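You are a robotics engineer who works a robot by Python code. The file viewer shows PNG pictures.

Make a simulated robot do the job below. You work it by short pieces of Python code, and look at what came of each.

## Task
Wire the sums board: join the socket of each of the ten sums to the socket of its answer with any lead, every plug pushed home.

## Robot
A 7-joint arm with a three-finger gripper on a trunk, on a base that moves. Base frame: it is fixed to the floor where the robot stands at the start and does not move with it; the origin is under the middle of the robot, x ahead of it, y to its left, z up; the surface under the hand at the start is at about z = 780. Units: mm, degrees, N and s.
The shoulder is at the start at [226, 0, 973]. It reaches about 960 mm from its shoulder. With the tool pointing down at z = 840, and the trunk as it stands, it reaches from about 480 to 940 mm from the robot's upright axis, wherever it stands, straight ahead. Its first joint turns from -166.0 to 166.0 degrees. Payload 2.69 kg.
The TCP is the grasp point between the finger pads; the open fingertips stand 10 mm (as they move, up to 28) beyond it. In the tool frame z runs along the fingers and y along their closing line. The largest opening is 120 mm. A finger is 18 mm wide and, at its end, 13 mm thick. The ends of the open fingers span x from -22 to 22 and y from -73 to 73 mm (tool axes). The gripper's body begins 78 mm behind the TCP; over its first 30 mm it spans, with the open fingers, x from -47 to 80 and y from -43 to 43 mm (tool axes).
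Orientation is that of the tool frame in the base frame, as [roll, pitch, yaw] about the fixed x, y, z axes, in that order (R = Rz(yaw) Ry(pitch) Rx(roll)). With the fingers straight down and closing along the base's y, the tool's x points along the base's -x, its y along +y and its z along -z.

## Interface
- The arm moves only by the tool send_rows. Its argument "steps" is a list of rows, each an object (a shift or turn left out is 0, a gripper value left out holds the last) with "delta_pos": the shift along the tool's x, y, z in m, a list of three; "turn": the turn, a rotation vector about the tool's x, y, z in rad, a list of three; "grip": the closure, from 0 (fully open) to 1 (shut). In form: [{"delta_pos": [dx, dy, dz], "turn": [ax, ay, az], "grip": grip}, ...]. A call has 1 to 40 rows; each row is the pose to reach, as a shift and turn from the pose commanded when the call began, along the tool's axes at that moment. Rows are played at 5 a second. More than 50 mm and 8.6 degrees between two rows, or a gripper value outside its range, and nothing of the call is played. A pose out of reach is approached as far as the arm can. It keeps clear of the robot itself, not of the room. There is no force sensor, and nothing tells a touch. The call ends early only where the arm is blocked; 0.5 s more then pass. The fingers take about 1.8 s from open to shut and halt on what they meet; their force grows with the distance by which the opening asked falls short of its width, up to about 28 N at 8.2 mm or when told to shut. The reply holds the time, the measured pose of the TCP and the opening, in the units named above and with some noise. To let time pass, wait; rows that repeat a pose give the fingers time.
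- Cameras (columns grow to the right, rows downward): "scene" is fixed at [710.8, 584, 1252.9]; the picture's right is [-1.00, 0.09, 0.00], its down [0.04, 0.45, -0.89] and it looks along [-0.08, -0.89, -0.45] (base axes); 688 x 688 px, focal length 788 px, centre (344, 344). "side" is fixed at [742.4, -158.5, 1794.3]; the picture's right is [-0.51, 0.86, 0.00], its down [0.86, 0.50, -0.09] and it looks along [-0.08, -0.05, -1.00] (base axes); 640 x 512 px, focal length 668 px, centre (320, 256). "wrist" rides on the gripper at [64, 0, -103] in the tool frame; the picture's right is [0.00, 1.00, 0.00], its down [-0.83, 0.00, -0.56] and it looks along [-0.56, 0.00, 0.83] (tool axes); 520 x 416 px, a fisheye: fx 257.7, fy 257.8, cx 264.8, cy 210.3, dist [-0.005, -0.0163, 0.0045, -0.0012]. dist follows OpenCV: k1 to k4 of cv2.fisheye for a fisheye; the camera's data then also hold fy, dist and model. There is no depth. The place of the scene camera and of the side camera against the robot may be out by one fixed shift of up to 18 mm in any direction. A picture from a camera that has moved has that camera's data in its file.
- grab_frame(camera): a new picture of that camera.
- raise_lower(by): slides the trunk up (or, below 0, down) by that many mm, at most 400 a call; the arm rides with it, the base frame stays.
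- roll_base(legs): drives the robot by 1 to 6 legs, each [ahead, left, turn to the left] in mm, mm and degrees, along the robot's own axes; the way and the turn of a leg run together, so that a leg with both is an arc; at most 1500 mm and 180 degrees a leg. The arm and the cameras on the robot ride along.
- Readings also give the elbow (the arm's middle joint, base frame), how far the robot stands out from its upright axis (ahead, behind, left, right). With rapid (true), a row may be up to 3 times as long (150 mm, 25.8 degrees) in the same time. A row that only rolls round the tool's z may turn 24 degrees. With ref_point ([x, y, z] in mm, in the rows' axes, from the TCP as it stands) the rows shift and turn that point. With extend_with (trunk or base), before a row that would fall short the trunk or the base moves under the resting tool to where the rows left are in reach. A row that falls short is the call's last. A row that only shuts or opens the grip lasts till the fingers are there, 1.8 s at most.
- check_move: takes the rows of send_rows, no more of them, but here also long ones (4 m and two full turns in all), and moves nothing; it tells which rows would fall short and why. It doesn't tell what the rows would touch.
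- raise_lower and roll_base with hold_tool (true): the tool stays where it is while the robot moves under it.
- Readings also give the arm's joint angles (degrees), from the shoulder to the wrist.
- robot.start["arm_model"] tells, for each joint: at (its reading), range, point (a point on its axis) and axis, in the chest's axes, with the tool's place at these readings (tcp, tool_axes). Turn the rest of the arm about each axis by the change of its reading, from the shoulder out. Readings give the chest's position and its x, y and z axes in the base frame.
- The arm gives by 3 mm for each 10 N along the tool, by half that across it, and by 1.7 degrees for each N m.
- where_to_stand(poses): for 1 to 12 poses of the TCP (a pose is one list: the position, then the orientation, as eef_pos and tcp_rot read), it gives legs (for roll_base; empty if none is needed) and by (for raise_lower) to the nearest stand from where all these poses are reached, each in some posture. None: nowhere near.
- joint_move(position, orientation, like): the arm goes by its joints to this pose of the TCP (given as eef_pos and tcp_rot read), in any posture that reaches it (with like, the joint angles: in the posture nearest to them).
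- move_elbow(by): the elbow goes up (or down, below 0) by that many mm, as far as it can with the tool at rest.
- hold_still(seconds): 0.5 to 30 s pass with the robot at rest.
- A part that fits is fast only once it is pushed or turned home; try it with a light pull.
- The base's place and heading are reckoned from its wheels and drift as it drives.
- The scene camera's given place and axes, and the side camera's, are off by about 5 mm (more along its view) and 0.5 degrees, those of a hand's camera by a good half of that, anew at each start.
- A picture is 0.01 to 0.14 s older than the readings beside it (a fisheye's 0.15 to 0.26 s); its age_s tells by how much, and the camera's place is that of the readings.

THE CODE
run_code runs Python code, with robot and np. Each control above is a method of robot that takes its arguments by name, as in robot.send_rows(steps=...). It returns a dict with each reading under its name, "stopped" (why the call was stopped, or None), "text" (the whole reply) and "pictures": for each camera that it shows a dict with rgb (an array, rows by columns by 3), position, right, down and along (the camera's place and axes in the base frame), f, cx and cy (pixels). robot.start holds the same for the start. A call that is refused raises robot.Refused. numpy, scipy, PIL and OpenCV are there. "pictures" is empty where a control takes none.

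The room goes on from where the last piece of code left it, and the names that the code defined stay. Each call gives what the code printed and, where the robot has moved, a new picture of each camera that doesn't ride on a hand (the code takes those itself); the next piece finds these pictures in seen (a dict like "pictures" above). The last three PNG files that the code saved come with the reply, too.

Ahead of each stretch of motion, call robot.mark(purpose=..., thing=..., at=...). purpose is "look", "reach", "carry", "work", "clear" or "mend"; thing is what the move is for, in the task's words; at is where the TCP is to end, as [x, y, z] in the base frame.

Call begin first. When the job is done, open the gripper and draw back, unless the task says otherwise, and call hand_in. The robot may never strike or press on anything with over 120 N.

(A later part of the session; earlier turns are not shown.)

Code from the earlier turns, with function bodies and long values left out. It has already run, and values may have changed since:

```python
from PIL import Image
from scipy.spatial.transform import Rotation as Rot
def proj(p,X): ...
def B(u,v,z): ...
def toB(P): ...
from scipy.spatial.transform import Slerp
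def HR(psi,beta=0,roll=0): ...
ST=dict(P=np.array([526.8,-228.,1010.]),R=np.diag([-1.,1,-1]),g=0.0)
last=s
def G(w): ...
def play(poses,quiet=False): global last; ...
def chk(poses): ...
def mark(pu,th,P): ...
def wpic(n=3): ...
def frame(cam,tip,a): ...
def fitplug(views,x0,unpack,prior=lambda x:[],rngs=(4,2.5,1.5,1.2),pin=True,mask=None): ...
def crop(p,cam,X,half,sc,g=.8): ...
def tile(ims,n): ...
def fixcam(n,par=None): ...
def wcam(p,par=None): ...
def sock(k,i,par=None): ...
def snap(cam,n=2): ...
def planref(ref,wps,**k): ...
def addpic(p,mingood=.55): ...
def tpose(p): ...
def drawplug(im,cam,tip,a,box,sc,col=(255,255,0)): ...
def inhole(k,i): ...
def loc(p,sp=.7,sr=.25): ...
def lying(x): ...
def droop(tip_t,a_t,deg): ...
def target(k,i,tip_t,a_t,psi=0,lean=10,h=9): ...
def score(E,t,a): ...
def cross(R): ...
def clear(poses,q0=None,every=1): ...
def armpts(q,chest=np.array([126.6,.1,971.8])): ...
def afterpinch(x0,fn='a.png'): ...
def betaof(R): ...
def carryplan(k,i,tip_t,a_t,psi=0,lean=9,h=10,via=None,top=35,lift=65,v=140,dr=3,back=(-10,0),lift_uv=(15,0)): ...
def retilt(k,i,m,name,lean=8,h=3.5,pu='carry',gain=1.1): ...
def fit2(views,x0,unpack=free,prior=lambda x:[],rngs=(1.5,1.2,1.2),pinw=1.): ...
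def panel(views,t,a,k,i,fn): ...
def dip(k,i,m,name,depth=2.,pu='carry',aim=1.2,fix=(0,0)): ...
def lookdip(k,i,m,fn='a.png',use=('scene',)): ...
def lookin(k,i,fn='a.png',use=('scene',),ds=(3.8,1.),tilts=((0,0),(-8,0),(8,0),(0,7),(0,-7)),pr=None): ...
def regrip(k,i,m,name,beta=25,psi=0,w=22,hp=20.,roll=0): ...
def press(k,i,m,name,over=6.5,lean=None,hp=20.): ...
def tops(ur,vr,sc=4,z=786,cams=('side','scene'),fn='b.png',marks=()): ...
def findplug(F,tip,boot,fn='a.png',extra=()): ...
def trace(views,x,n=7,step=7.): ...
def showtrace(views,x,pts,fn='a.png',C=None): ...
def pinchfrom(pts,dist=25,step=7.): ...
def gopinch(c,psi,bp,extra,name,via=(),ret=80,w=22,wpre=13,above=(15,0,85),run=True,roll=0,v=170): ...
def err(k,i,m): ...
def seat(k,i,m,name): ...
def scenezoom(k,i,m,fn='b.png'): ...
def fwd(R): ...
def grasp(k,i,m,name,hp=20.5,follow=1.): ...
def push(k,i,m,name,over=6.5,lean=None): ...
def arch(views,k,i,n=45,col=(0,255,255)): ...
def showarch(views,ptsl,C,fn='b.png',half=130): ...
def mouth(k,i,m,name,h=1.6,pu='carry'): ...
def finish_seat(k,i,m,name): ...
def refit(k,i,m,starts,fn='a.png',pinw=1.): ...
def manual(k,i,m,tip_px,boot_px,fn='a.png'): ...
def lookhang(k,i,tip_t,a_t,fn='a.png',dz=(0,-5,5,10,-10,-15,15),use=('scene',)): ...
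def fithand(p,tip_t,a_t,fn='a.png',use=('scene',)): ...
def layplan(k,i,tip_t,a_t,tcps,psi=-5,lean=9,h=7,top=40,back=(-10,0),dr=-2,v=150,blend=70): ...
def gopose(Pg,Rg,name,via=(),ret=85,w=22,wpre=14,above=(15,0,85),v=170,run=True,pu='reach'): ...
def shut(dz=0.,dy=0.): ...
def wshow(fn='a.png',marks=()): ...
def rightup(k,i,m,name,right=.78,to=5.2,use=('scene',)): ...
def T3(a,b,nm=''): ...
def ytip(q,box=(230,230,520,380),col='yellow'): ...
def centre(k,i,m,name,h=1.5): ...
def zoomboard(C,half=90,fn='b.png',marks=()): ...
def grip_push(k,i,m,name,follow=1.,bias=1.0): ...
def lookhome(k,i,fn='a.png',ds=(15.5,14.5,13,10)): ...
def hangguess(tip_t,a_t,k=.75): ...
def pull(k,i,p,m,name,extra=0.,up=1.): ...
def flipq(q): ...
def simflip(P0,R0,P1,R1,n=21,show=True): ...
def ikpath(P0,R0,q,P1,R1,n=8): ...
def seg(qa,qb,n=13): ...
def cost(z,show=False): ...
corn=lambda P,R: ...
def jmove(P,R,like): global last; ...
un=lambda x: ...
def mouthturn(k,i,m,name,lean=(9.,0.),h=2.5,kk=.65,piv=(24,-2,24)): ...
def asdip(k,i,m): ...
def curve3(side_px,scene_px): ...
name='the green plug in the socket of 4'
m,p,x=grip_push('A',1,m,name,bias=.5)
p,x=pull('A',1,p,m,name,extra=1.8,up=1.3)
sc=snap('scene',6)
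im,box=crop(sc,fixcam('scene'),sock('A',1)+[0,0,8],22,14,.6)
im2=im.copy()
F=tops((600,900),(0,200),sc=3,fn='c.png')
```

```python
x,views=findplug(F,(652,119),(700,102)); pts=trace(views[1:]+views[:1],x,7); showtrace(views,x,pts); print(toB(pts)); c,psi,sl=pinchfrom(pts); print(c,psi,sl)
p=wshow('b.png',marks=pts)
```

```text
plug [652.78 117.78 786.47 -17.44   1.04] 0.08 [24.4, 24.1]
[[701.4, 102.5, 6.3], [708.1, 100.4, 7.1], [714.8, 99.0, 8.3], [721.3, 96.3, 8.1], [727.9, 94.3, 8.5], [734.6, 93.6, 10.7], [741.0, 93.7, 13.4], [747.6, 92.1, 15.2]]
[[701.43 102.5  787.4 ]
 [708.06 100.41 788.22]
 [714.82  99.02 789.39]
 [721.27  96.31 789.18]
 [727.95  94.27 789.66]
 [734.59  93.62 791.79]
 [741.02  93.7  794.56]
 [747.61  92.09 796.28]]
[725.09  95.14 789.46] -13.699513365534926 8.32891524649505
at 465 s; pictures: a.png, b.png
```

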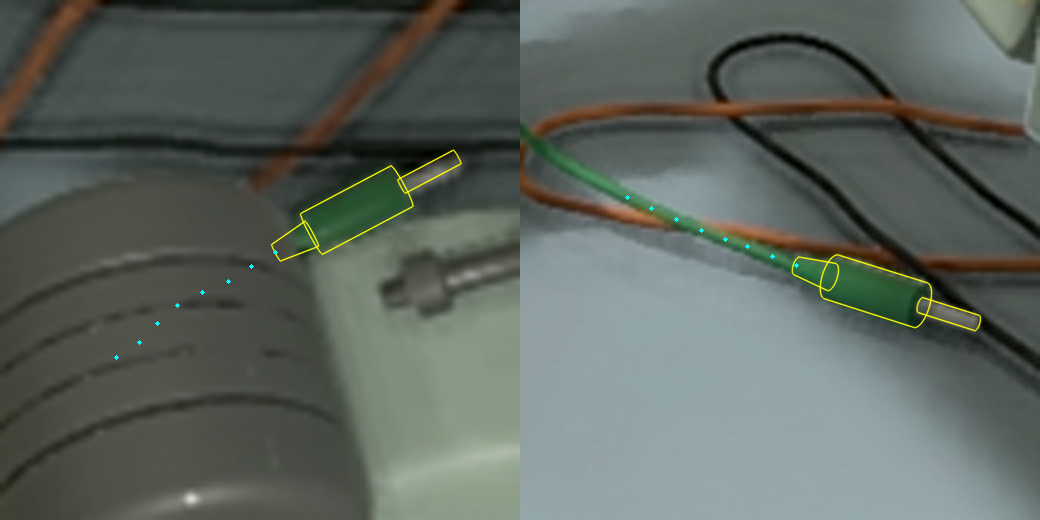

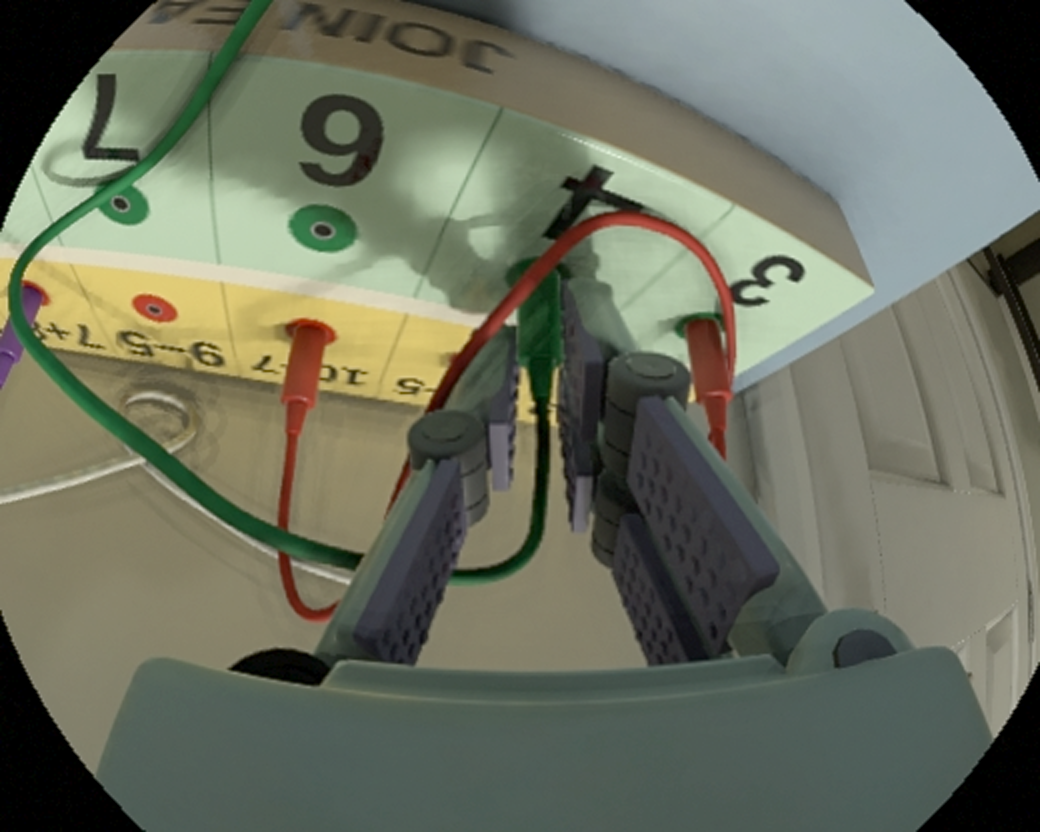

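```python
name='the second green plug'
Rg=HR(-17.5,2); Pg=B(725.0,95.0,785.0)-Rg@[0,0,24.2]
gopose(Pg+[0,0,7],Rg,name,via=[(770,108,940)],ret=95,wpre=15,above=(-3,0,72))
p=wshow(marks=pts); addpic(p); loc(p,2.5,.4); Pm,Rm=tpose(p); print('hand-cmd',toB(Pm-ST['P']))
views=[(wcam(p),p),(fixcam('scene'),snap('scene',5))]
x,E,er=fitplug(views,x,lying,rngs=(3,1.5,1.2)); print(x,score(E,*lying(x))); pts=trace(views,x,7); showtrace(views,x,pts,fn='b.png'); print(((pts-Pm)@Rm))
sc=views[1][1]; im,box=crop(sc,fixcam('scene'),sock('A',1)+[0,0,18],34,9,.6); im2=im.copy(); drawplug(im2,fixcam('scene'),*inhole('A',1)([15.3,0,0,0,0]),box,9); Image.fromarray(np.hstack([im,im2])).save('c.png')
```

```text
18 every row is in reach
clearance {'side': (418, 'wrist'), 'back': (68, 'hand'), 'table': (8, 'hand')} q end [ -37.   78.   68.  103.  -81. -112.  -29.] ik err 0.0
t 468.9 n 18 cmdB [724.19  95.25 816.19] errB [-1.21 -0.03 -0.79] rot [ 0.1  -0.03 -0.2 ] w 14.7 q [-41.  92.  80. 103. -93. -98. -30.] chest z 973.1
hand-cmd [-1.42 -0.88  0.38]
[654.07 117.78 784.73 -17.54  -0.59] [23.4, 15.1]
[[702.7, 102.4, 3.1], [709.4, 101.7, 5.0], [716.2, 100.3, 4.6], [722.9, 99.2, 2.8], [729.6, 97.5, 1.7], [736.3, 95.4, 2.0], [743.1, 93.7, 2.3], [749.8, 91.9, 3.2]]
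[[ 22.69   1.6   31.59]
 [ 16.02   2.91  29.91]
 [  9.09   3.62  30.58]
 [  2.47   4.65  32.6 ]
 [ -4.39   5.01  33.93]
 [-11.39   5.04  33.9 ]
 [-18.38   5.41  33.86]
 [-25.34   5.78  33.13]]
at 469 s; pictures: scene, side, a.png, b.png, c.png
```

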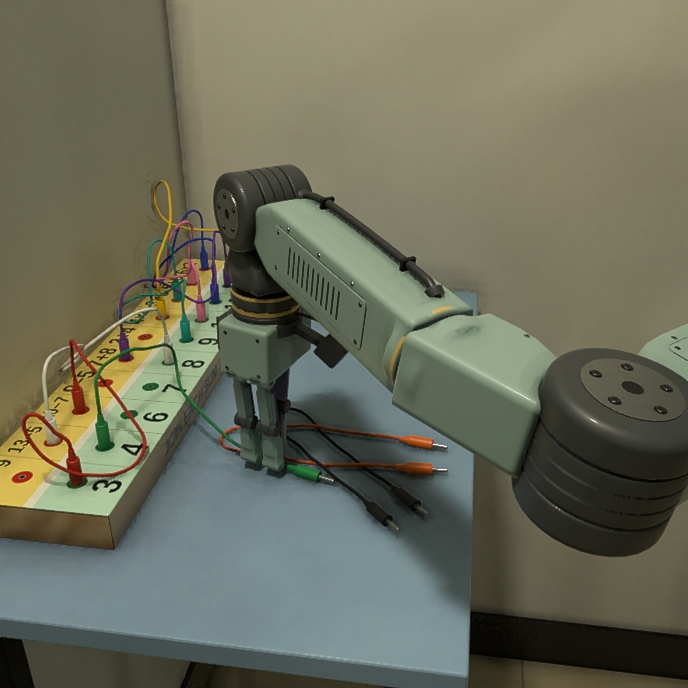

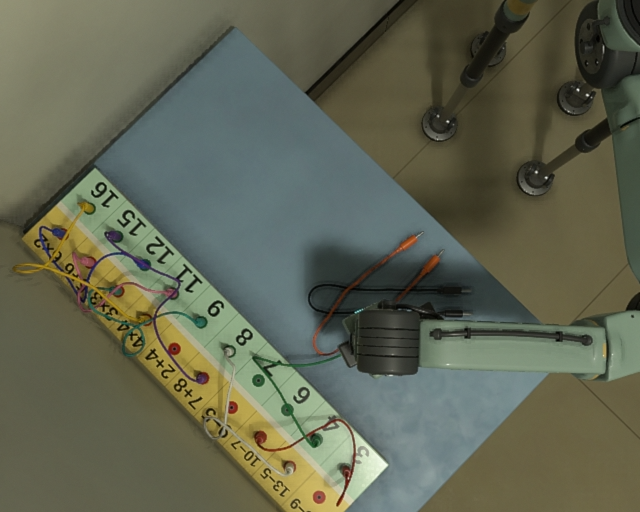

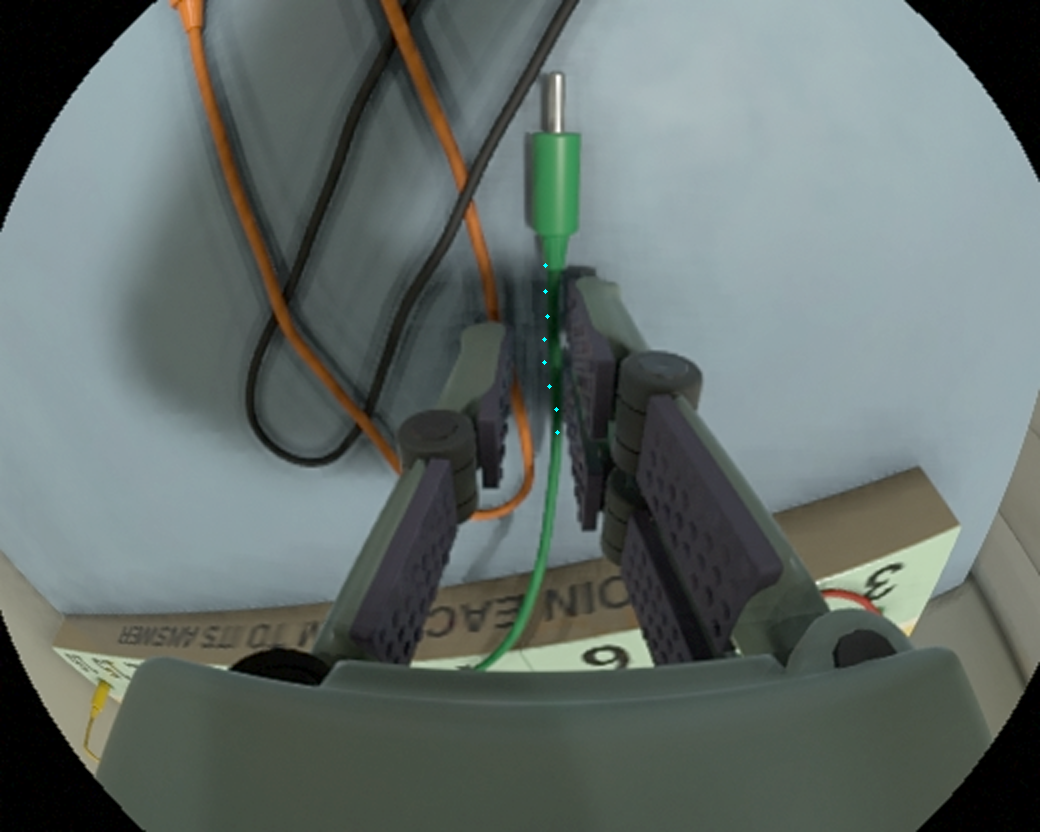

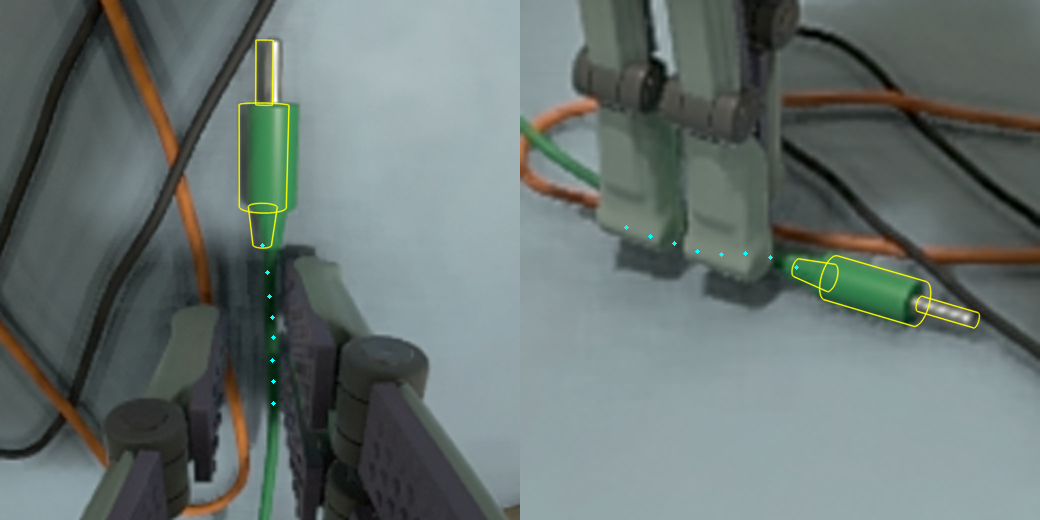

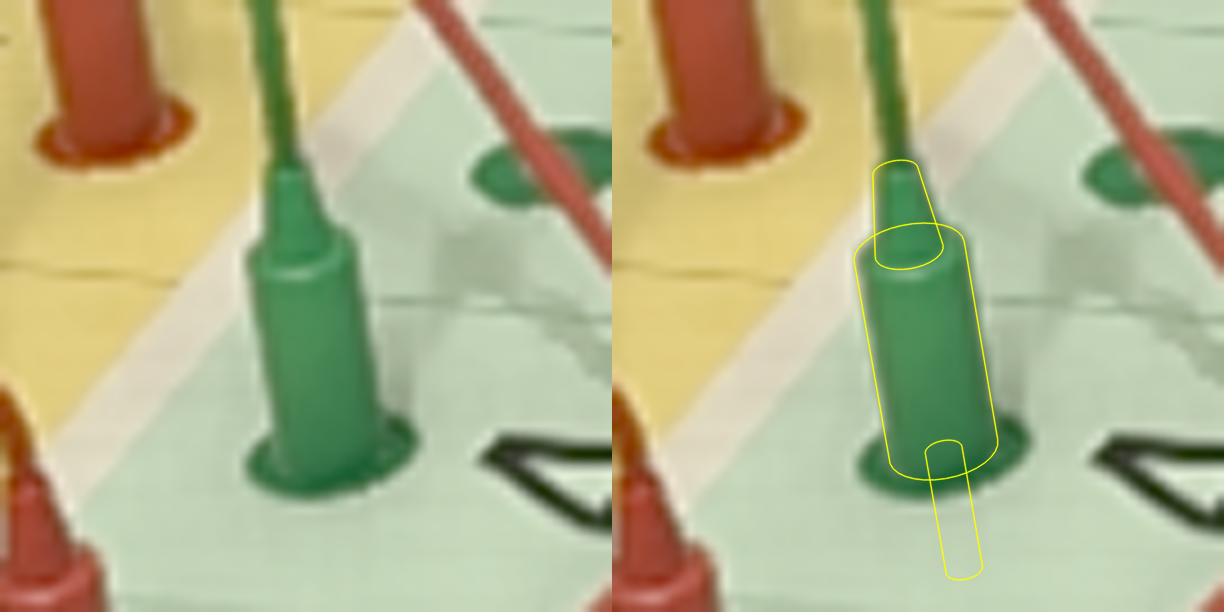

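```python
P=ST['P'].copy(); R=ST['R']; Pe=P+[0,0,-8.8]+R[:,1]*4.0
mark('reach',name,Pe)
play([(P+(Pe-P)*[.6,.6,.25],R,G(11)),(P+(Pe-P)*[1,1,.75],R,G(11)),(Pe,R,G(7)),(Pe,R,1.),(Pe,R,1.)])
p=wpic(2); cw=wcam(p); Pm,Rm=tpose(p); t0,a0=lying([653.5,118.5,786.8,-17.5,0]); tip_t,a_t=fithand(p,(t0-Pm)@Rm+[0,1.5,0],a0@Rm); tg,ag=hangguess(tip_t,a_t,.8); print(tg,ag)
p=wshow('c.png')
zoomboard(sock('S',3)+B(-30,30,30),110,fn='b.png')
```

```text
t 470.9 n 5 cmdB [725.4   99.07 807.39] errB [ 0.76 -0.96  0.71] rot [-0.1   0.03 -0.31] w 1.5 q [-41.  91.  80. 102. -92. -98. -29.] chest z 973.1
wrist [74.87 -0.72 21.77 -0.    0.01] 38.0
stereo [74.64 -1.3  19.06  0.01  0.03] [35.0, 39.4]
[74.64 -7.31 19.06] [-0.99  0.11  0.03]
at 471 s; pictures: scene, side, a.png, c.png, b.png
```

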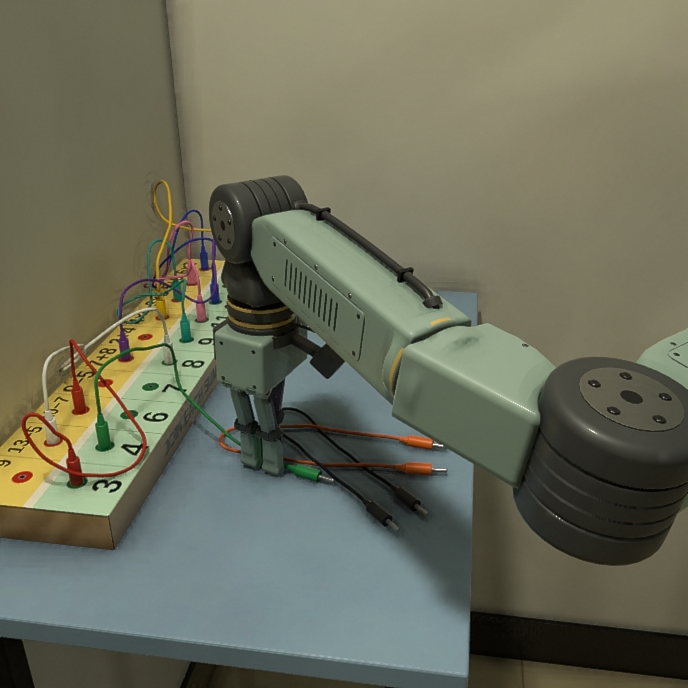

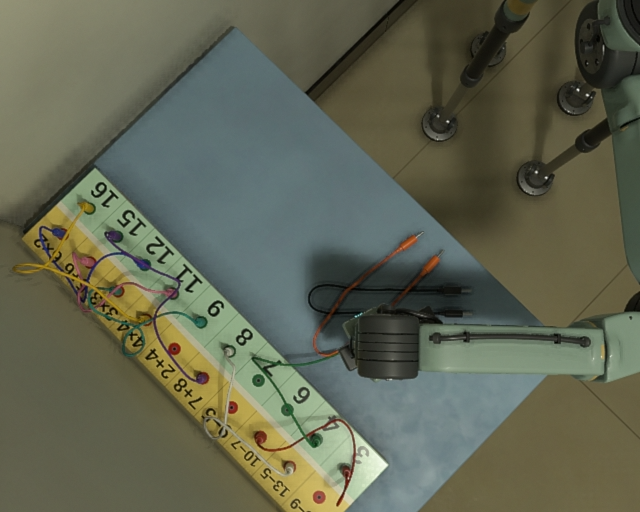

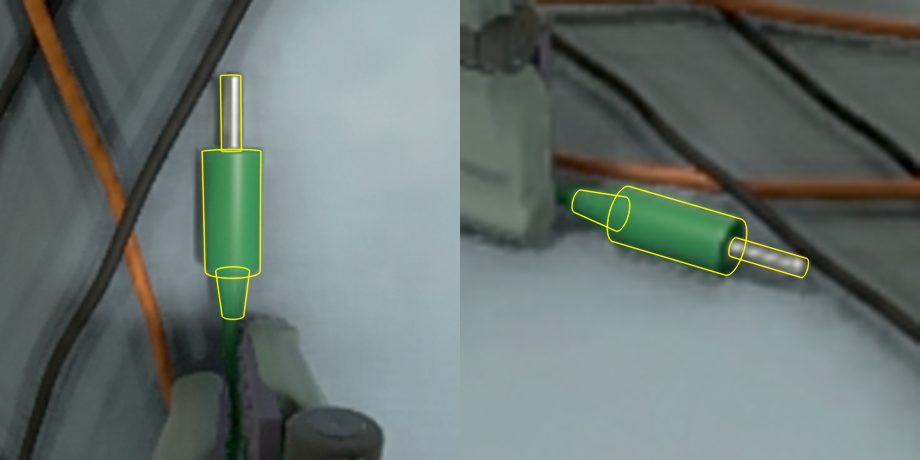

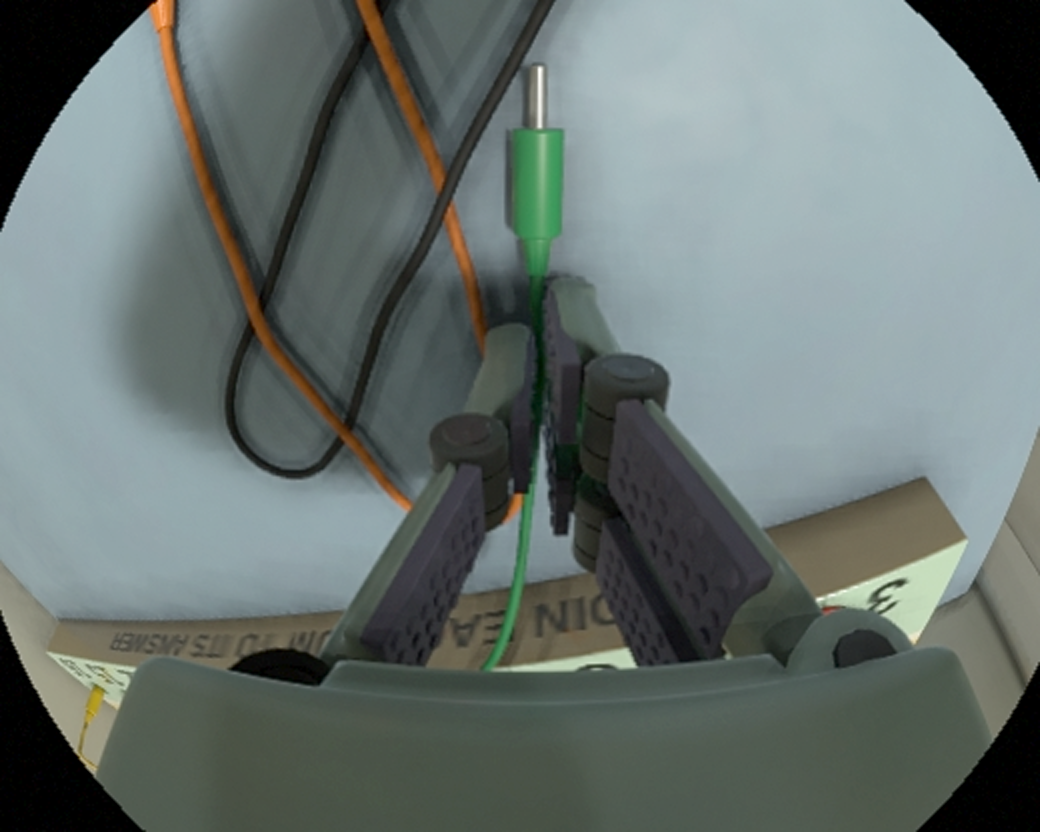

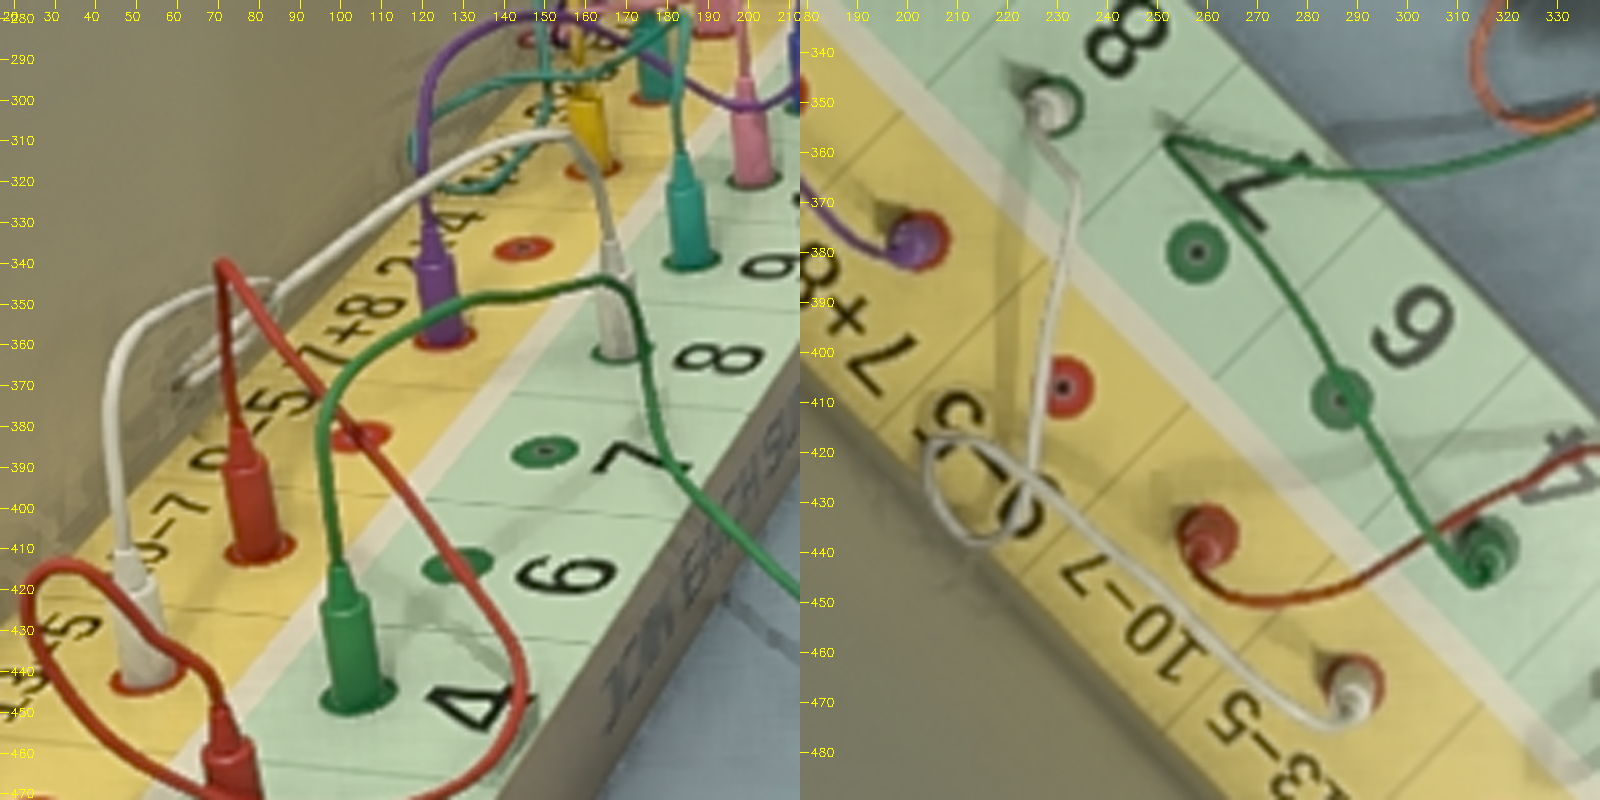

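```python
name='the second green plug to the socket of 9-5'
def viaplan(k,i,tip_t,a_t,pts,psi=0,lean=9,h=9,dr=8,v=160,blend=45,slow=None):
    "tip waypoints (u,v,z,frac); a slow last leg"
    tip2,a2=droop(tip_t,a_t,dr); T,Rt=target(k,i,tip2,a2,psi,lean,h); sl=Slerp([0,1],Rot.from_matrix([ST['R'],Rt]))
    wps=[(B(*q[:3]),sl(q[3]).as_matrix(),1) for q in pts]+[(T,Rt,1)]
    ps=planref(tip2,wps,v=v,blend=blend); t_=chk(ps); print('beta',round(betaof(Rt)),'rows',len(ps),t_); clear(ps,every=1)
    return ps,tip2,a2,t_.startswith('every')
ps,tip2,a2,ok=viaplan('S',3,tg,ag,[(690,95,900,.15),(790,0,1010,.6),(895,15,1065,1),(915,42,990,1),(914,48,838,1)],psi=-30,lean=10,h=10,dr=8)
print(np.array([toB(P+R@tip2) for P,R,g in ps[-9:]]))
```

```text
beta 74 rows 27 every row is in reach
clearance {'side': (359, 'hand'), 'back': (17, 'hand'), 'table': (1, 'hand')} q end [-40.  67.  69. 101. -58. -41.  -4.] ik err 0.0
[[911.69  37.89 994.69]
 [914.46  42.57 964.5 ]
 [914.63  44.23 933.41]
 [914.42  45.47 902.18]
 [914.22  46.7  870.96]
 [915.09  46.4  843.21]
 [923.75  35.27 833.56]
 [929.35  27.96 831.01]
 [930.29  26.73 830.58]]
at 471 s; pictures: scene, side
```

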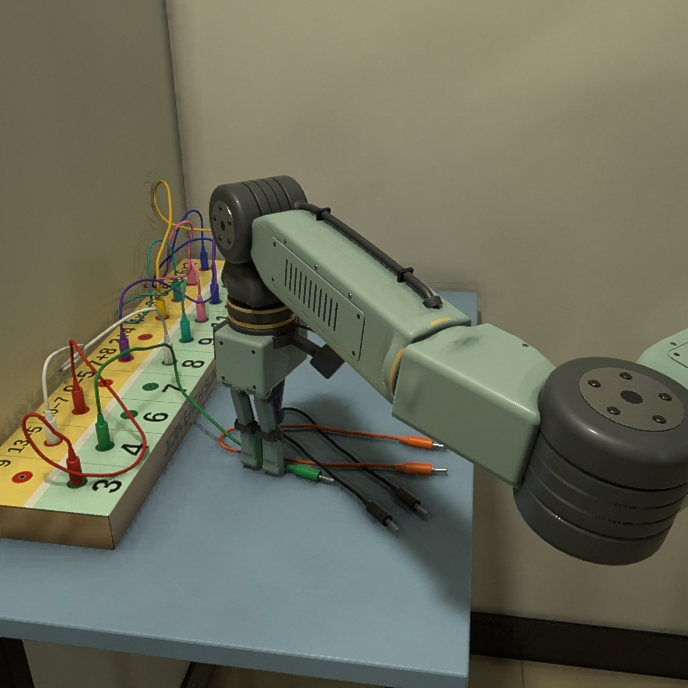

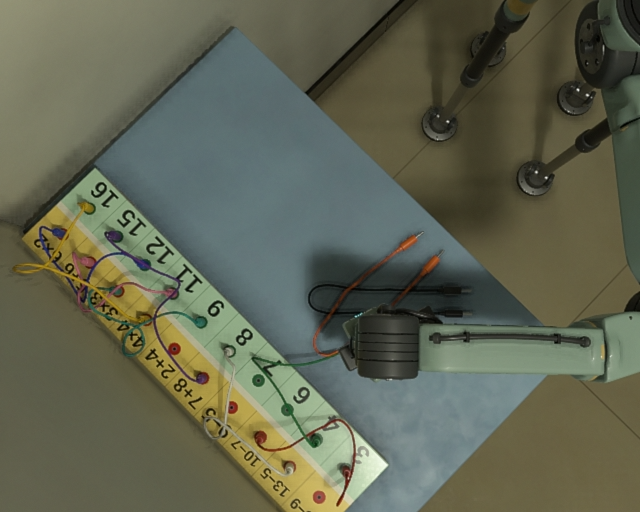

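```python
tip2,a2=droop(tg,ag,8); T,Rt=target('S',3,tip2,a2,-30,10,10); sl_=Slerp([0,1],Rot.from_matrix([ST['R'],Rt]))
wps=[(B(*q[:3]),sl_(q[3]).as_matrix(),1) for q in [(690,95,900,.15),(790,0,1010,.6),(893,15,1065,1),(912,40,990,1),(914,44,880,1),(917,41,833,1)]]
ps=planref(tip2,wps,v=155,blend=45); t_=chk(ps); print(len(ps),t_); clear(ps)
if t_.startswith('every'):
    mark('carry',name,ps[-1][0]); play(ps); m=lookhang('S',3,tip2,a2); p=wshow('b.png')
```

```text
27 every row is in reach
clearance {'side': (358, 'hand'), 'back': (31, 'hand'), 'table': (1, 'hand')} q end [-43.  67.  69. 103. -59. -41.  -3.] ik err 0.0
t 477.1 n 27 cmdB [911.34  42.42 912.51] errB [-0.89  0.88  1.29] rot [-0.18  0.1   0.13] w 1.5 q [-43.  67.  69. 103. -59. -42.  -4.] chest z 971.2
loc 5 [ 0.01  0.89  1.16 -0.   -0.1   0.12] 0.06
wrist only [-12.25  12.1   13.36] [ 6.59 -2.15] 35.4
stereo     [-11.64  11.82  12.88] [ 7.09 -2.64] [34.8, 25.0] [ 0.03  0.38  0.09  0.05 -0.33  0.33]
rigid      [-14.1   15.15  13.76] [ 8.74 -4.84]
in tool [74.06 -9.01 31.39] [-0.98  0.13 -0.15] hand-cmd [-0.76  1.07  1.34]
at 477 s; pictures: scene, side, a.png, b.png
```

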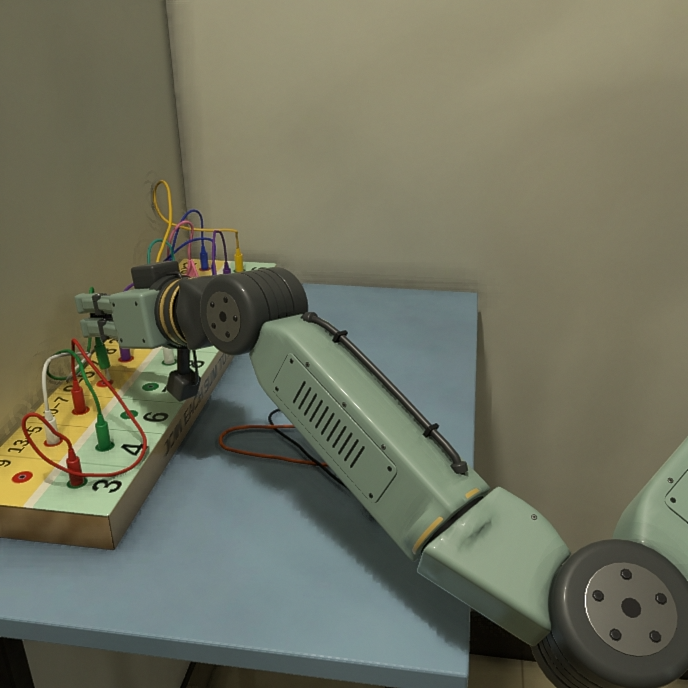

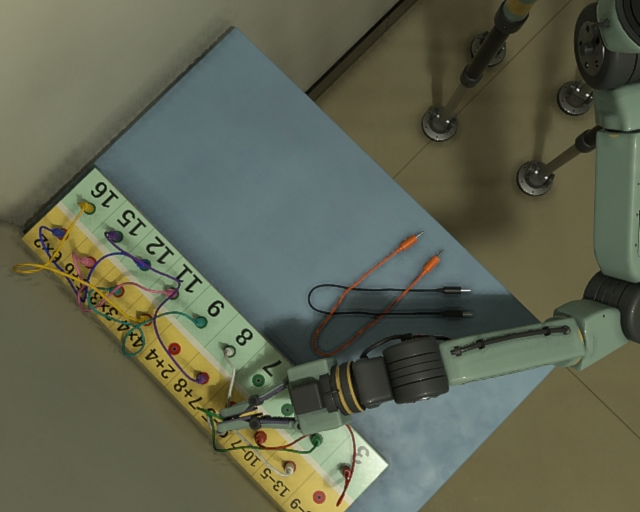

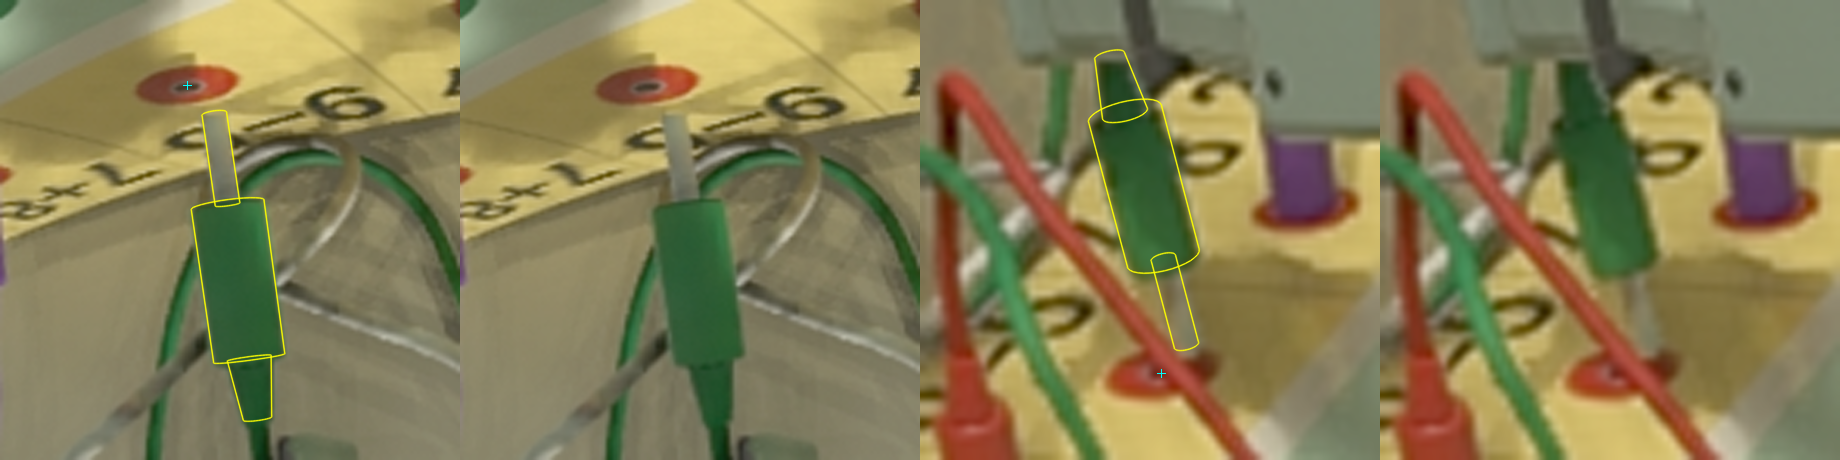

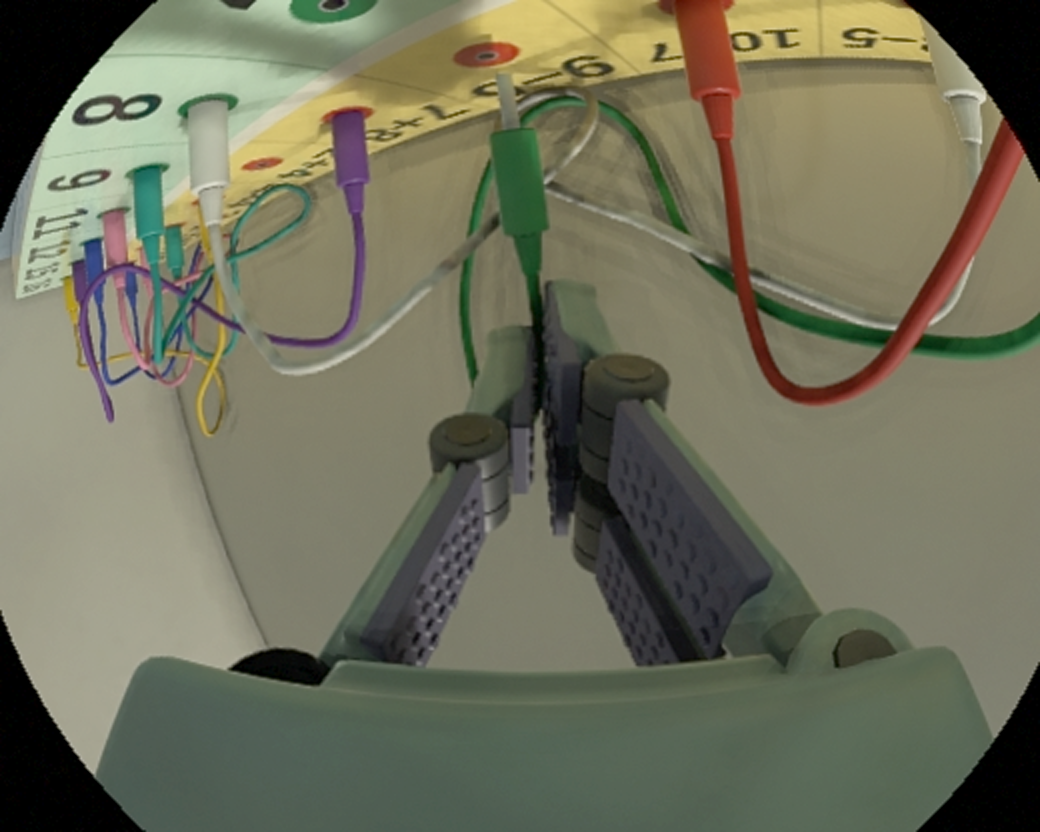

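```python
m=mouth('S',3,m,name,h=2.5); e=err('S',3,m); print(e)
```

```text
t 479.0 n 8 cmdB [922.79  30.67 902.13] errB [1.24 0.03 0.17] rot [-0.08  0.3   0.14] w 1.5 q [-41.  66.  70. 100. -57. -40.  -4.] chest z 972.7
loc 5 [ 0.75  0.47 -0.83 -0.02 -0.08  0.17] 0.06
wrist only [-5.05  3.65  2.59] [15.38 -7.51] 30.8
stereo     [-2.92  2.36  1.78] [13.29 -6.28] [34.2, 26.6] [ 0.18  0.29  0.07 -0.16  0.01 -0.38]
rigid      [ 1.95 -0.34  0.48] [ 7.16 -2.63]
in tool [74.37 -9.02 25.68] [-0.99  0.13 -0.03] hand-cmd [ 1.46  0.65 -0.67]
[-2.64  2.23  1.78]
at 479 s; pictures: scene, side, a.png
```

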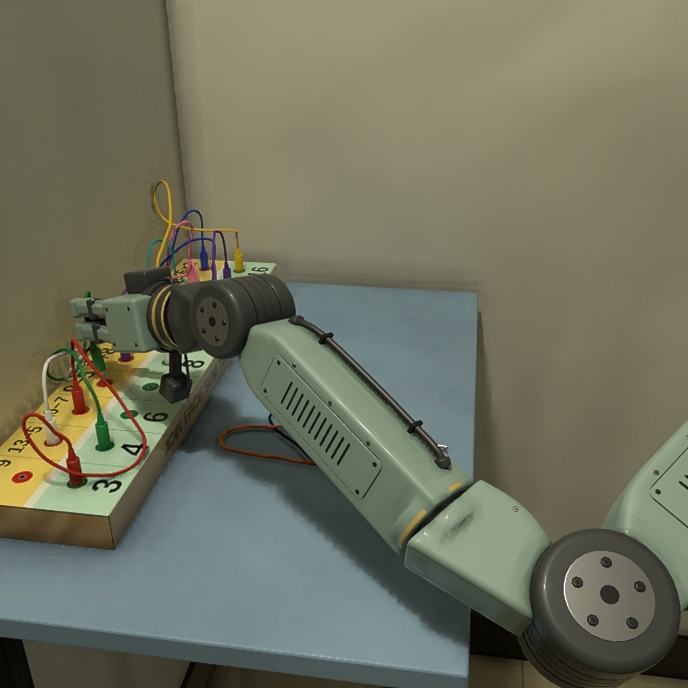

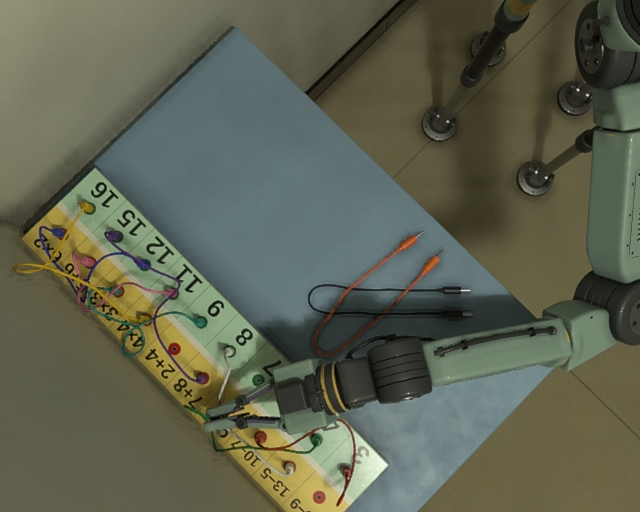

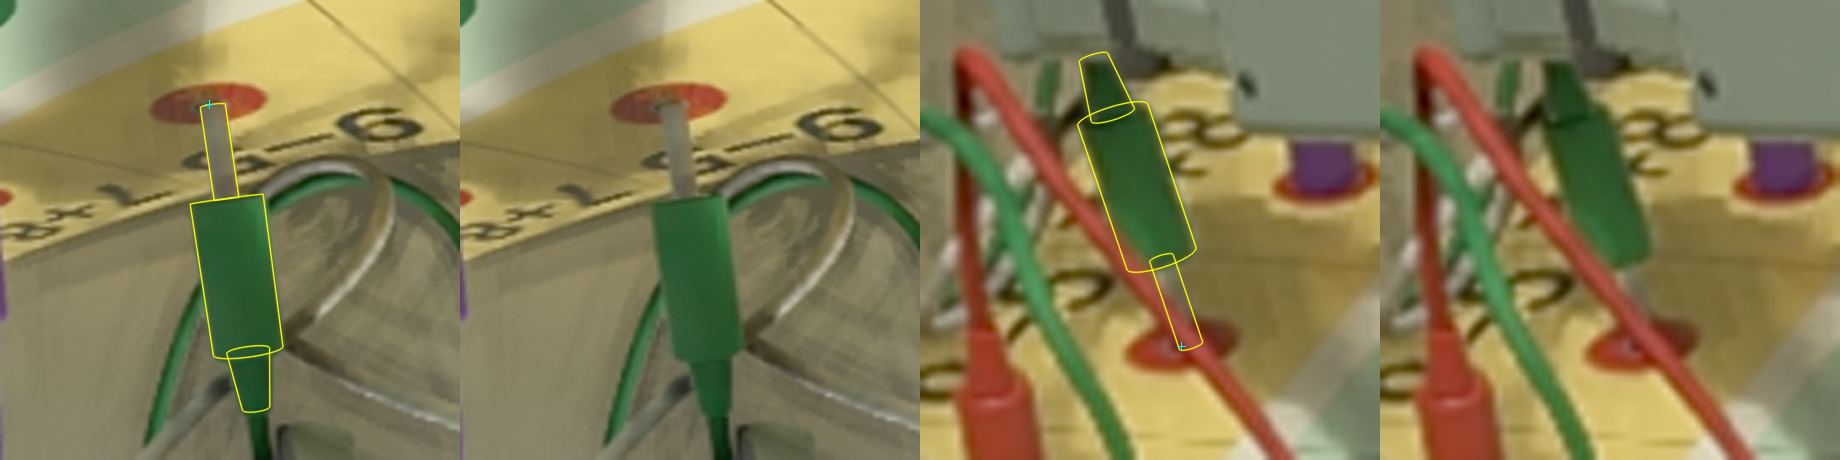

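```python
m=refit('S',3,m,[[-1.5,1.6,2,12,-5.5],[-1,1.3,2,11,-5],[-2,1.8,2.2,12,-6]],pinw=0.)
views=m['views']; ims=[]
for cam,q in views:
    px=np.linalg.norm(proj(cam,m['t']+20*m['a']+frame(cam,m['t'],m['a'])[0])-proj(cam,m['t']+20*m['a'])); h=int(32*px); s2=440/h
    im,box=crop(q,cam,m['t']+24*m['a'],h,s2,.6); drawplug(im,cam,m['t'],m['a'],box,s2); ims.append(im)
Image.fromarray(tile(ims,2)).save('b.png'); print(err('S',3,m))
```

```text
[-1.5, 1.6, 2, 12, -5.5] -> [-2.54  2.21  1.81] [12.58 -5.91] [21.9, 21.4]
[-1, 1.3, 2, 11, -5] -> [-2.54  2.28  1.76] [12.62 -6.12] [21.9, 21.9]
[-2, 1.8, 2.2, 12, -6] -> [-2.43  2.25  1.74] [12.4  -6.08] [21.7, 22.0]
best [-2.54  2.28  1.76] [12.62 -6.12] [21.9, 21.9] [ 0.19  0.25  0.   -0.11 -0.07  0.  ] in tool [74.3  -8.9  26.04] [-0.99  0.13 -0.04]
[-2.28  2.15  1.76]
at 479 s; pictures: a.png, b.png
```

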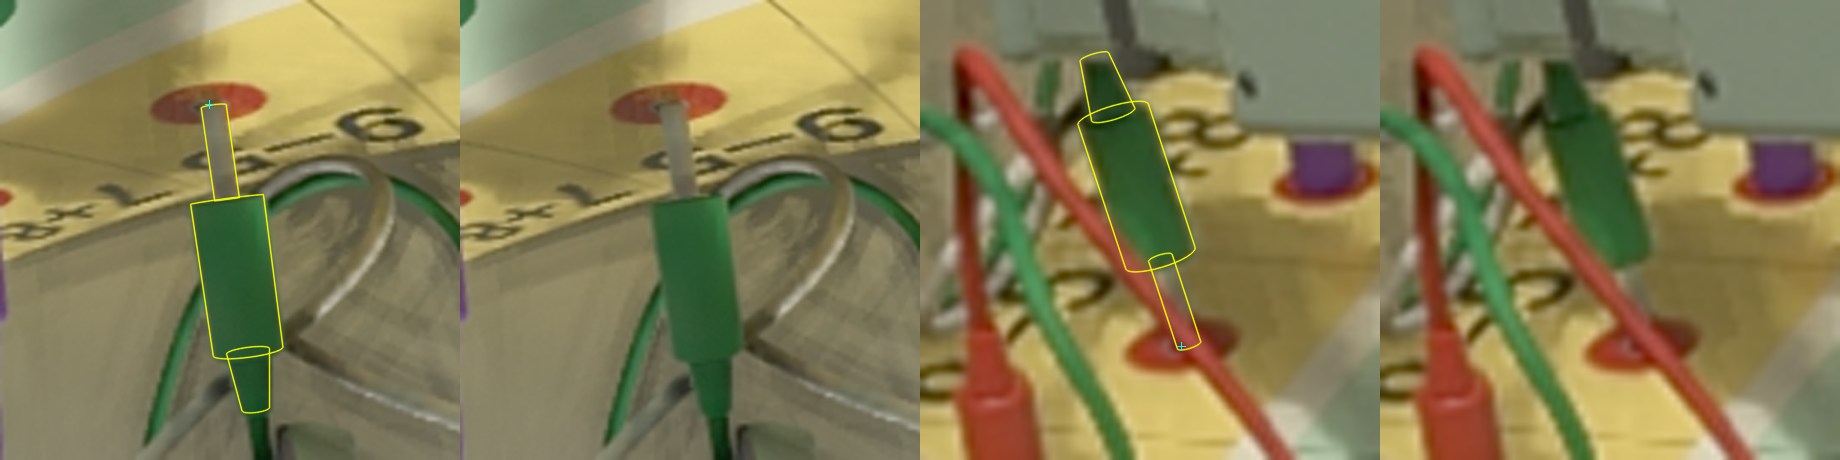

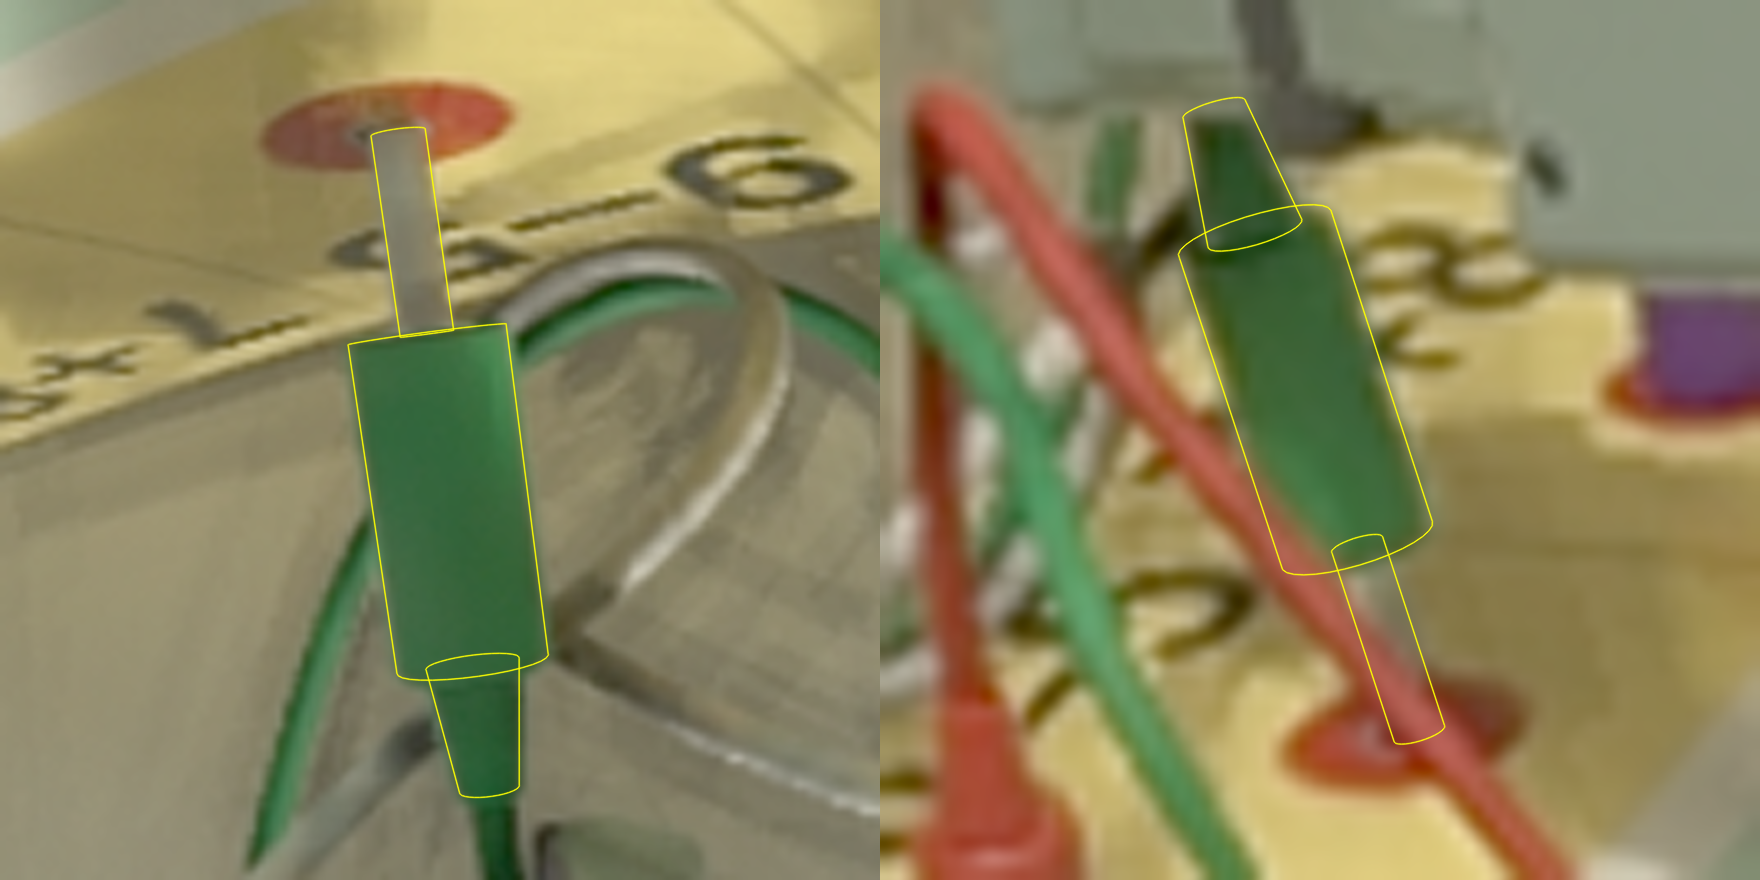

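```python
d=B(2.6,-2.6,-.5); Pt=ST['P']+d; mark('carry',name,Pt)
play([(ST['P']+d*.5,ST['R'],1.),(Pt,ST['R'],1.)]); m0=m; m=lookhang('S',3,m['tip_t'],m['a_t']); e=err('S',3,m); print(e)
def big(m,fn='b.png'):
    ims=[]
    for cam,q in m['views']:
        px=np.linalg.norm(proj(cam,m['t']+20*m['a']+frame(cam,m['t'],m['a'])[0])-proj(cam,m['t']+20*m['a'])); h=int(32*px); s2=400/h
        im,box=crop(q,cam,m['t']+24*m['a'],h,s2,.6); drawplug(im,cam,m['t'],m['a'],box,s2); ims.append(im)
    Image.fromarray(tile(ims,len(ims))).save(fn)
big(m); print(last['elbow'])
```

```text
t 479.8 n 2 cmdB [925.39  28.07 901.63] errB [1.04 0.57 0.97] rot [-0.02  0.23  0.23] w 1.5 q [-40.  67.  70. 100. -57. -40.  -5.] chest z 972.7
loc 5 [ 0.2   1.45 -0.91 -0.07 -0.04  0.03] 0.08
wrist only [-0.56  0.97  1.81] [10.37 -5.03] 35.3
stereo     [-0.6   0.97  1.82] [11.06 -5.35] [35.9, 26.1] [ 0.01  0.03  0.02  0.    0.1  -0.28]
rigid      [-0.67  0.4   1.73] [12.62 -6.14]
in tool [74.34 -8.36 25.81] [-0.99  0.13 -0.07] hand-cmd [ 0.76  1.37 -0.2 ]
[-0.37  0.86  1.82]
[504.7, 190.6, 843.2]
at 480 s; pictures: scene, side, a.png, b.png
```

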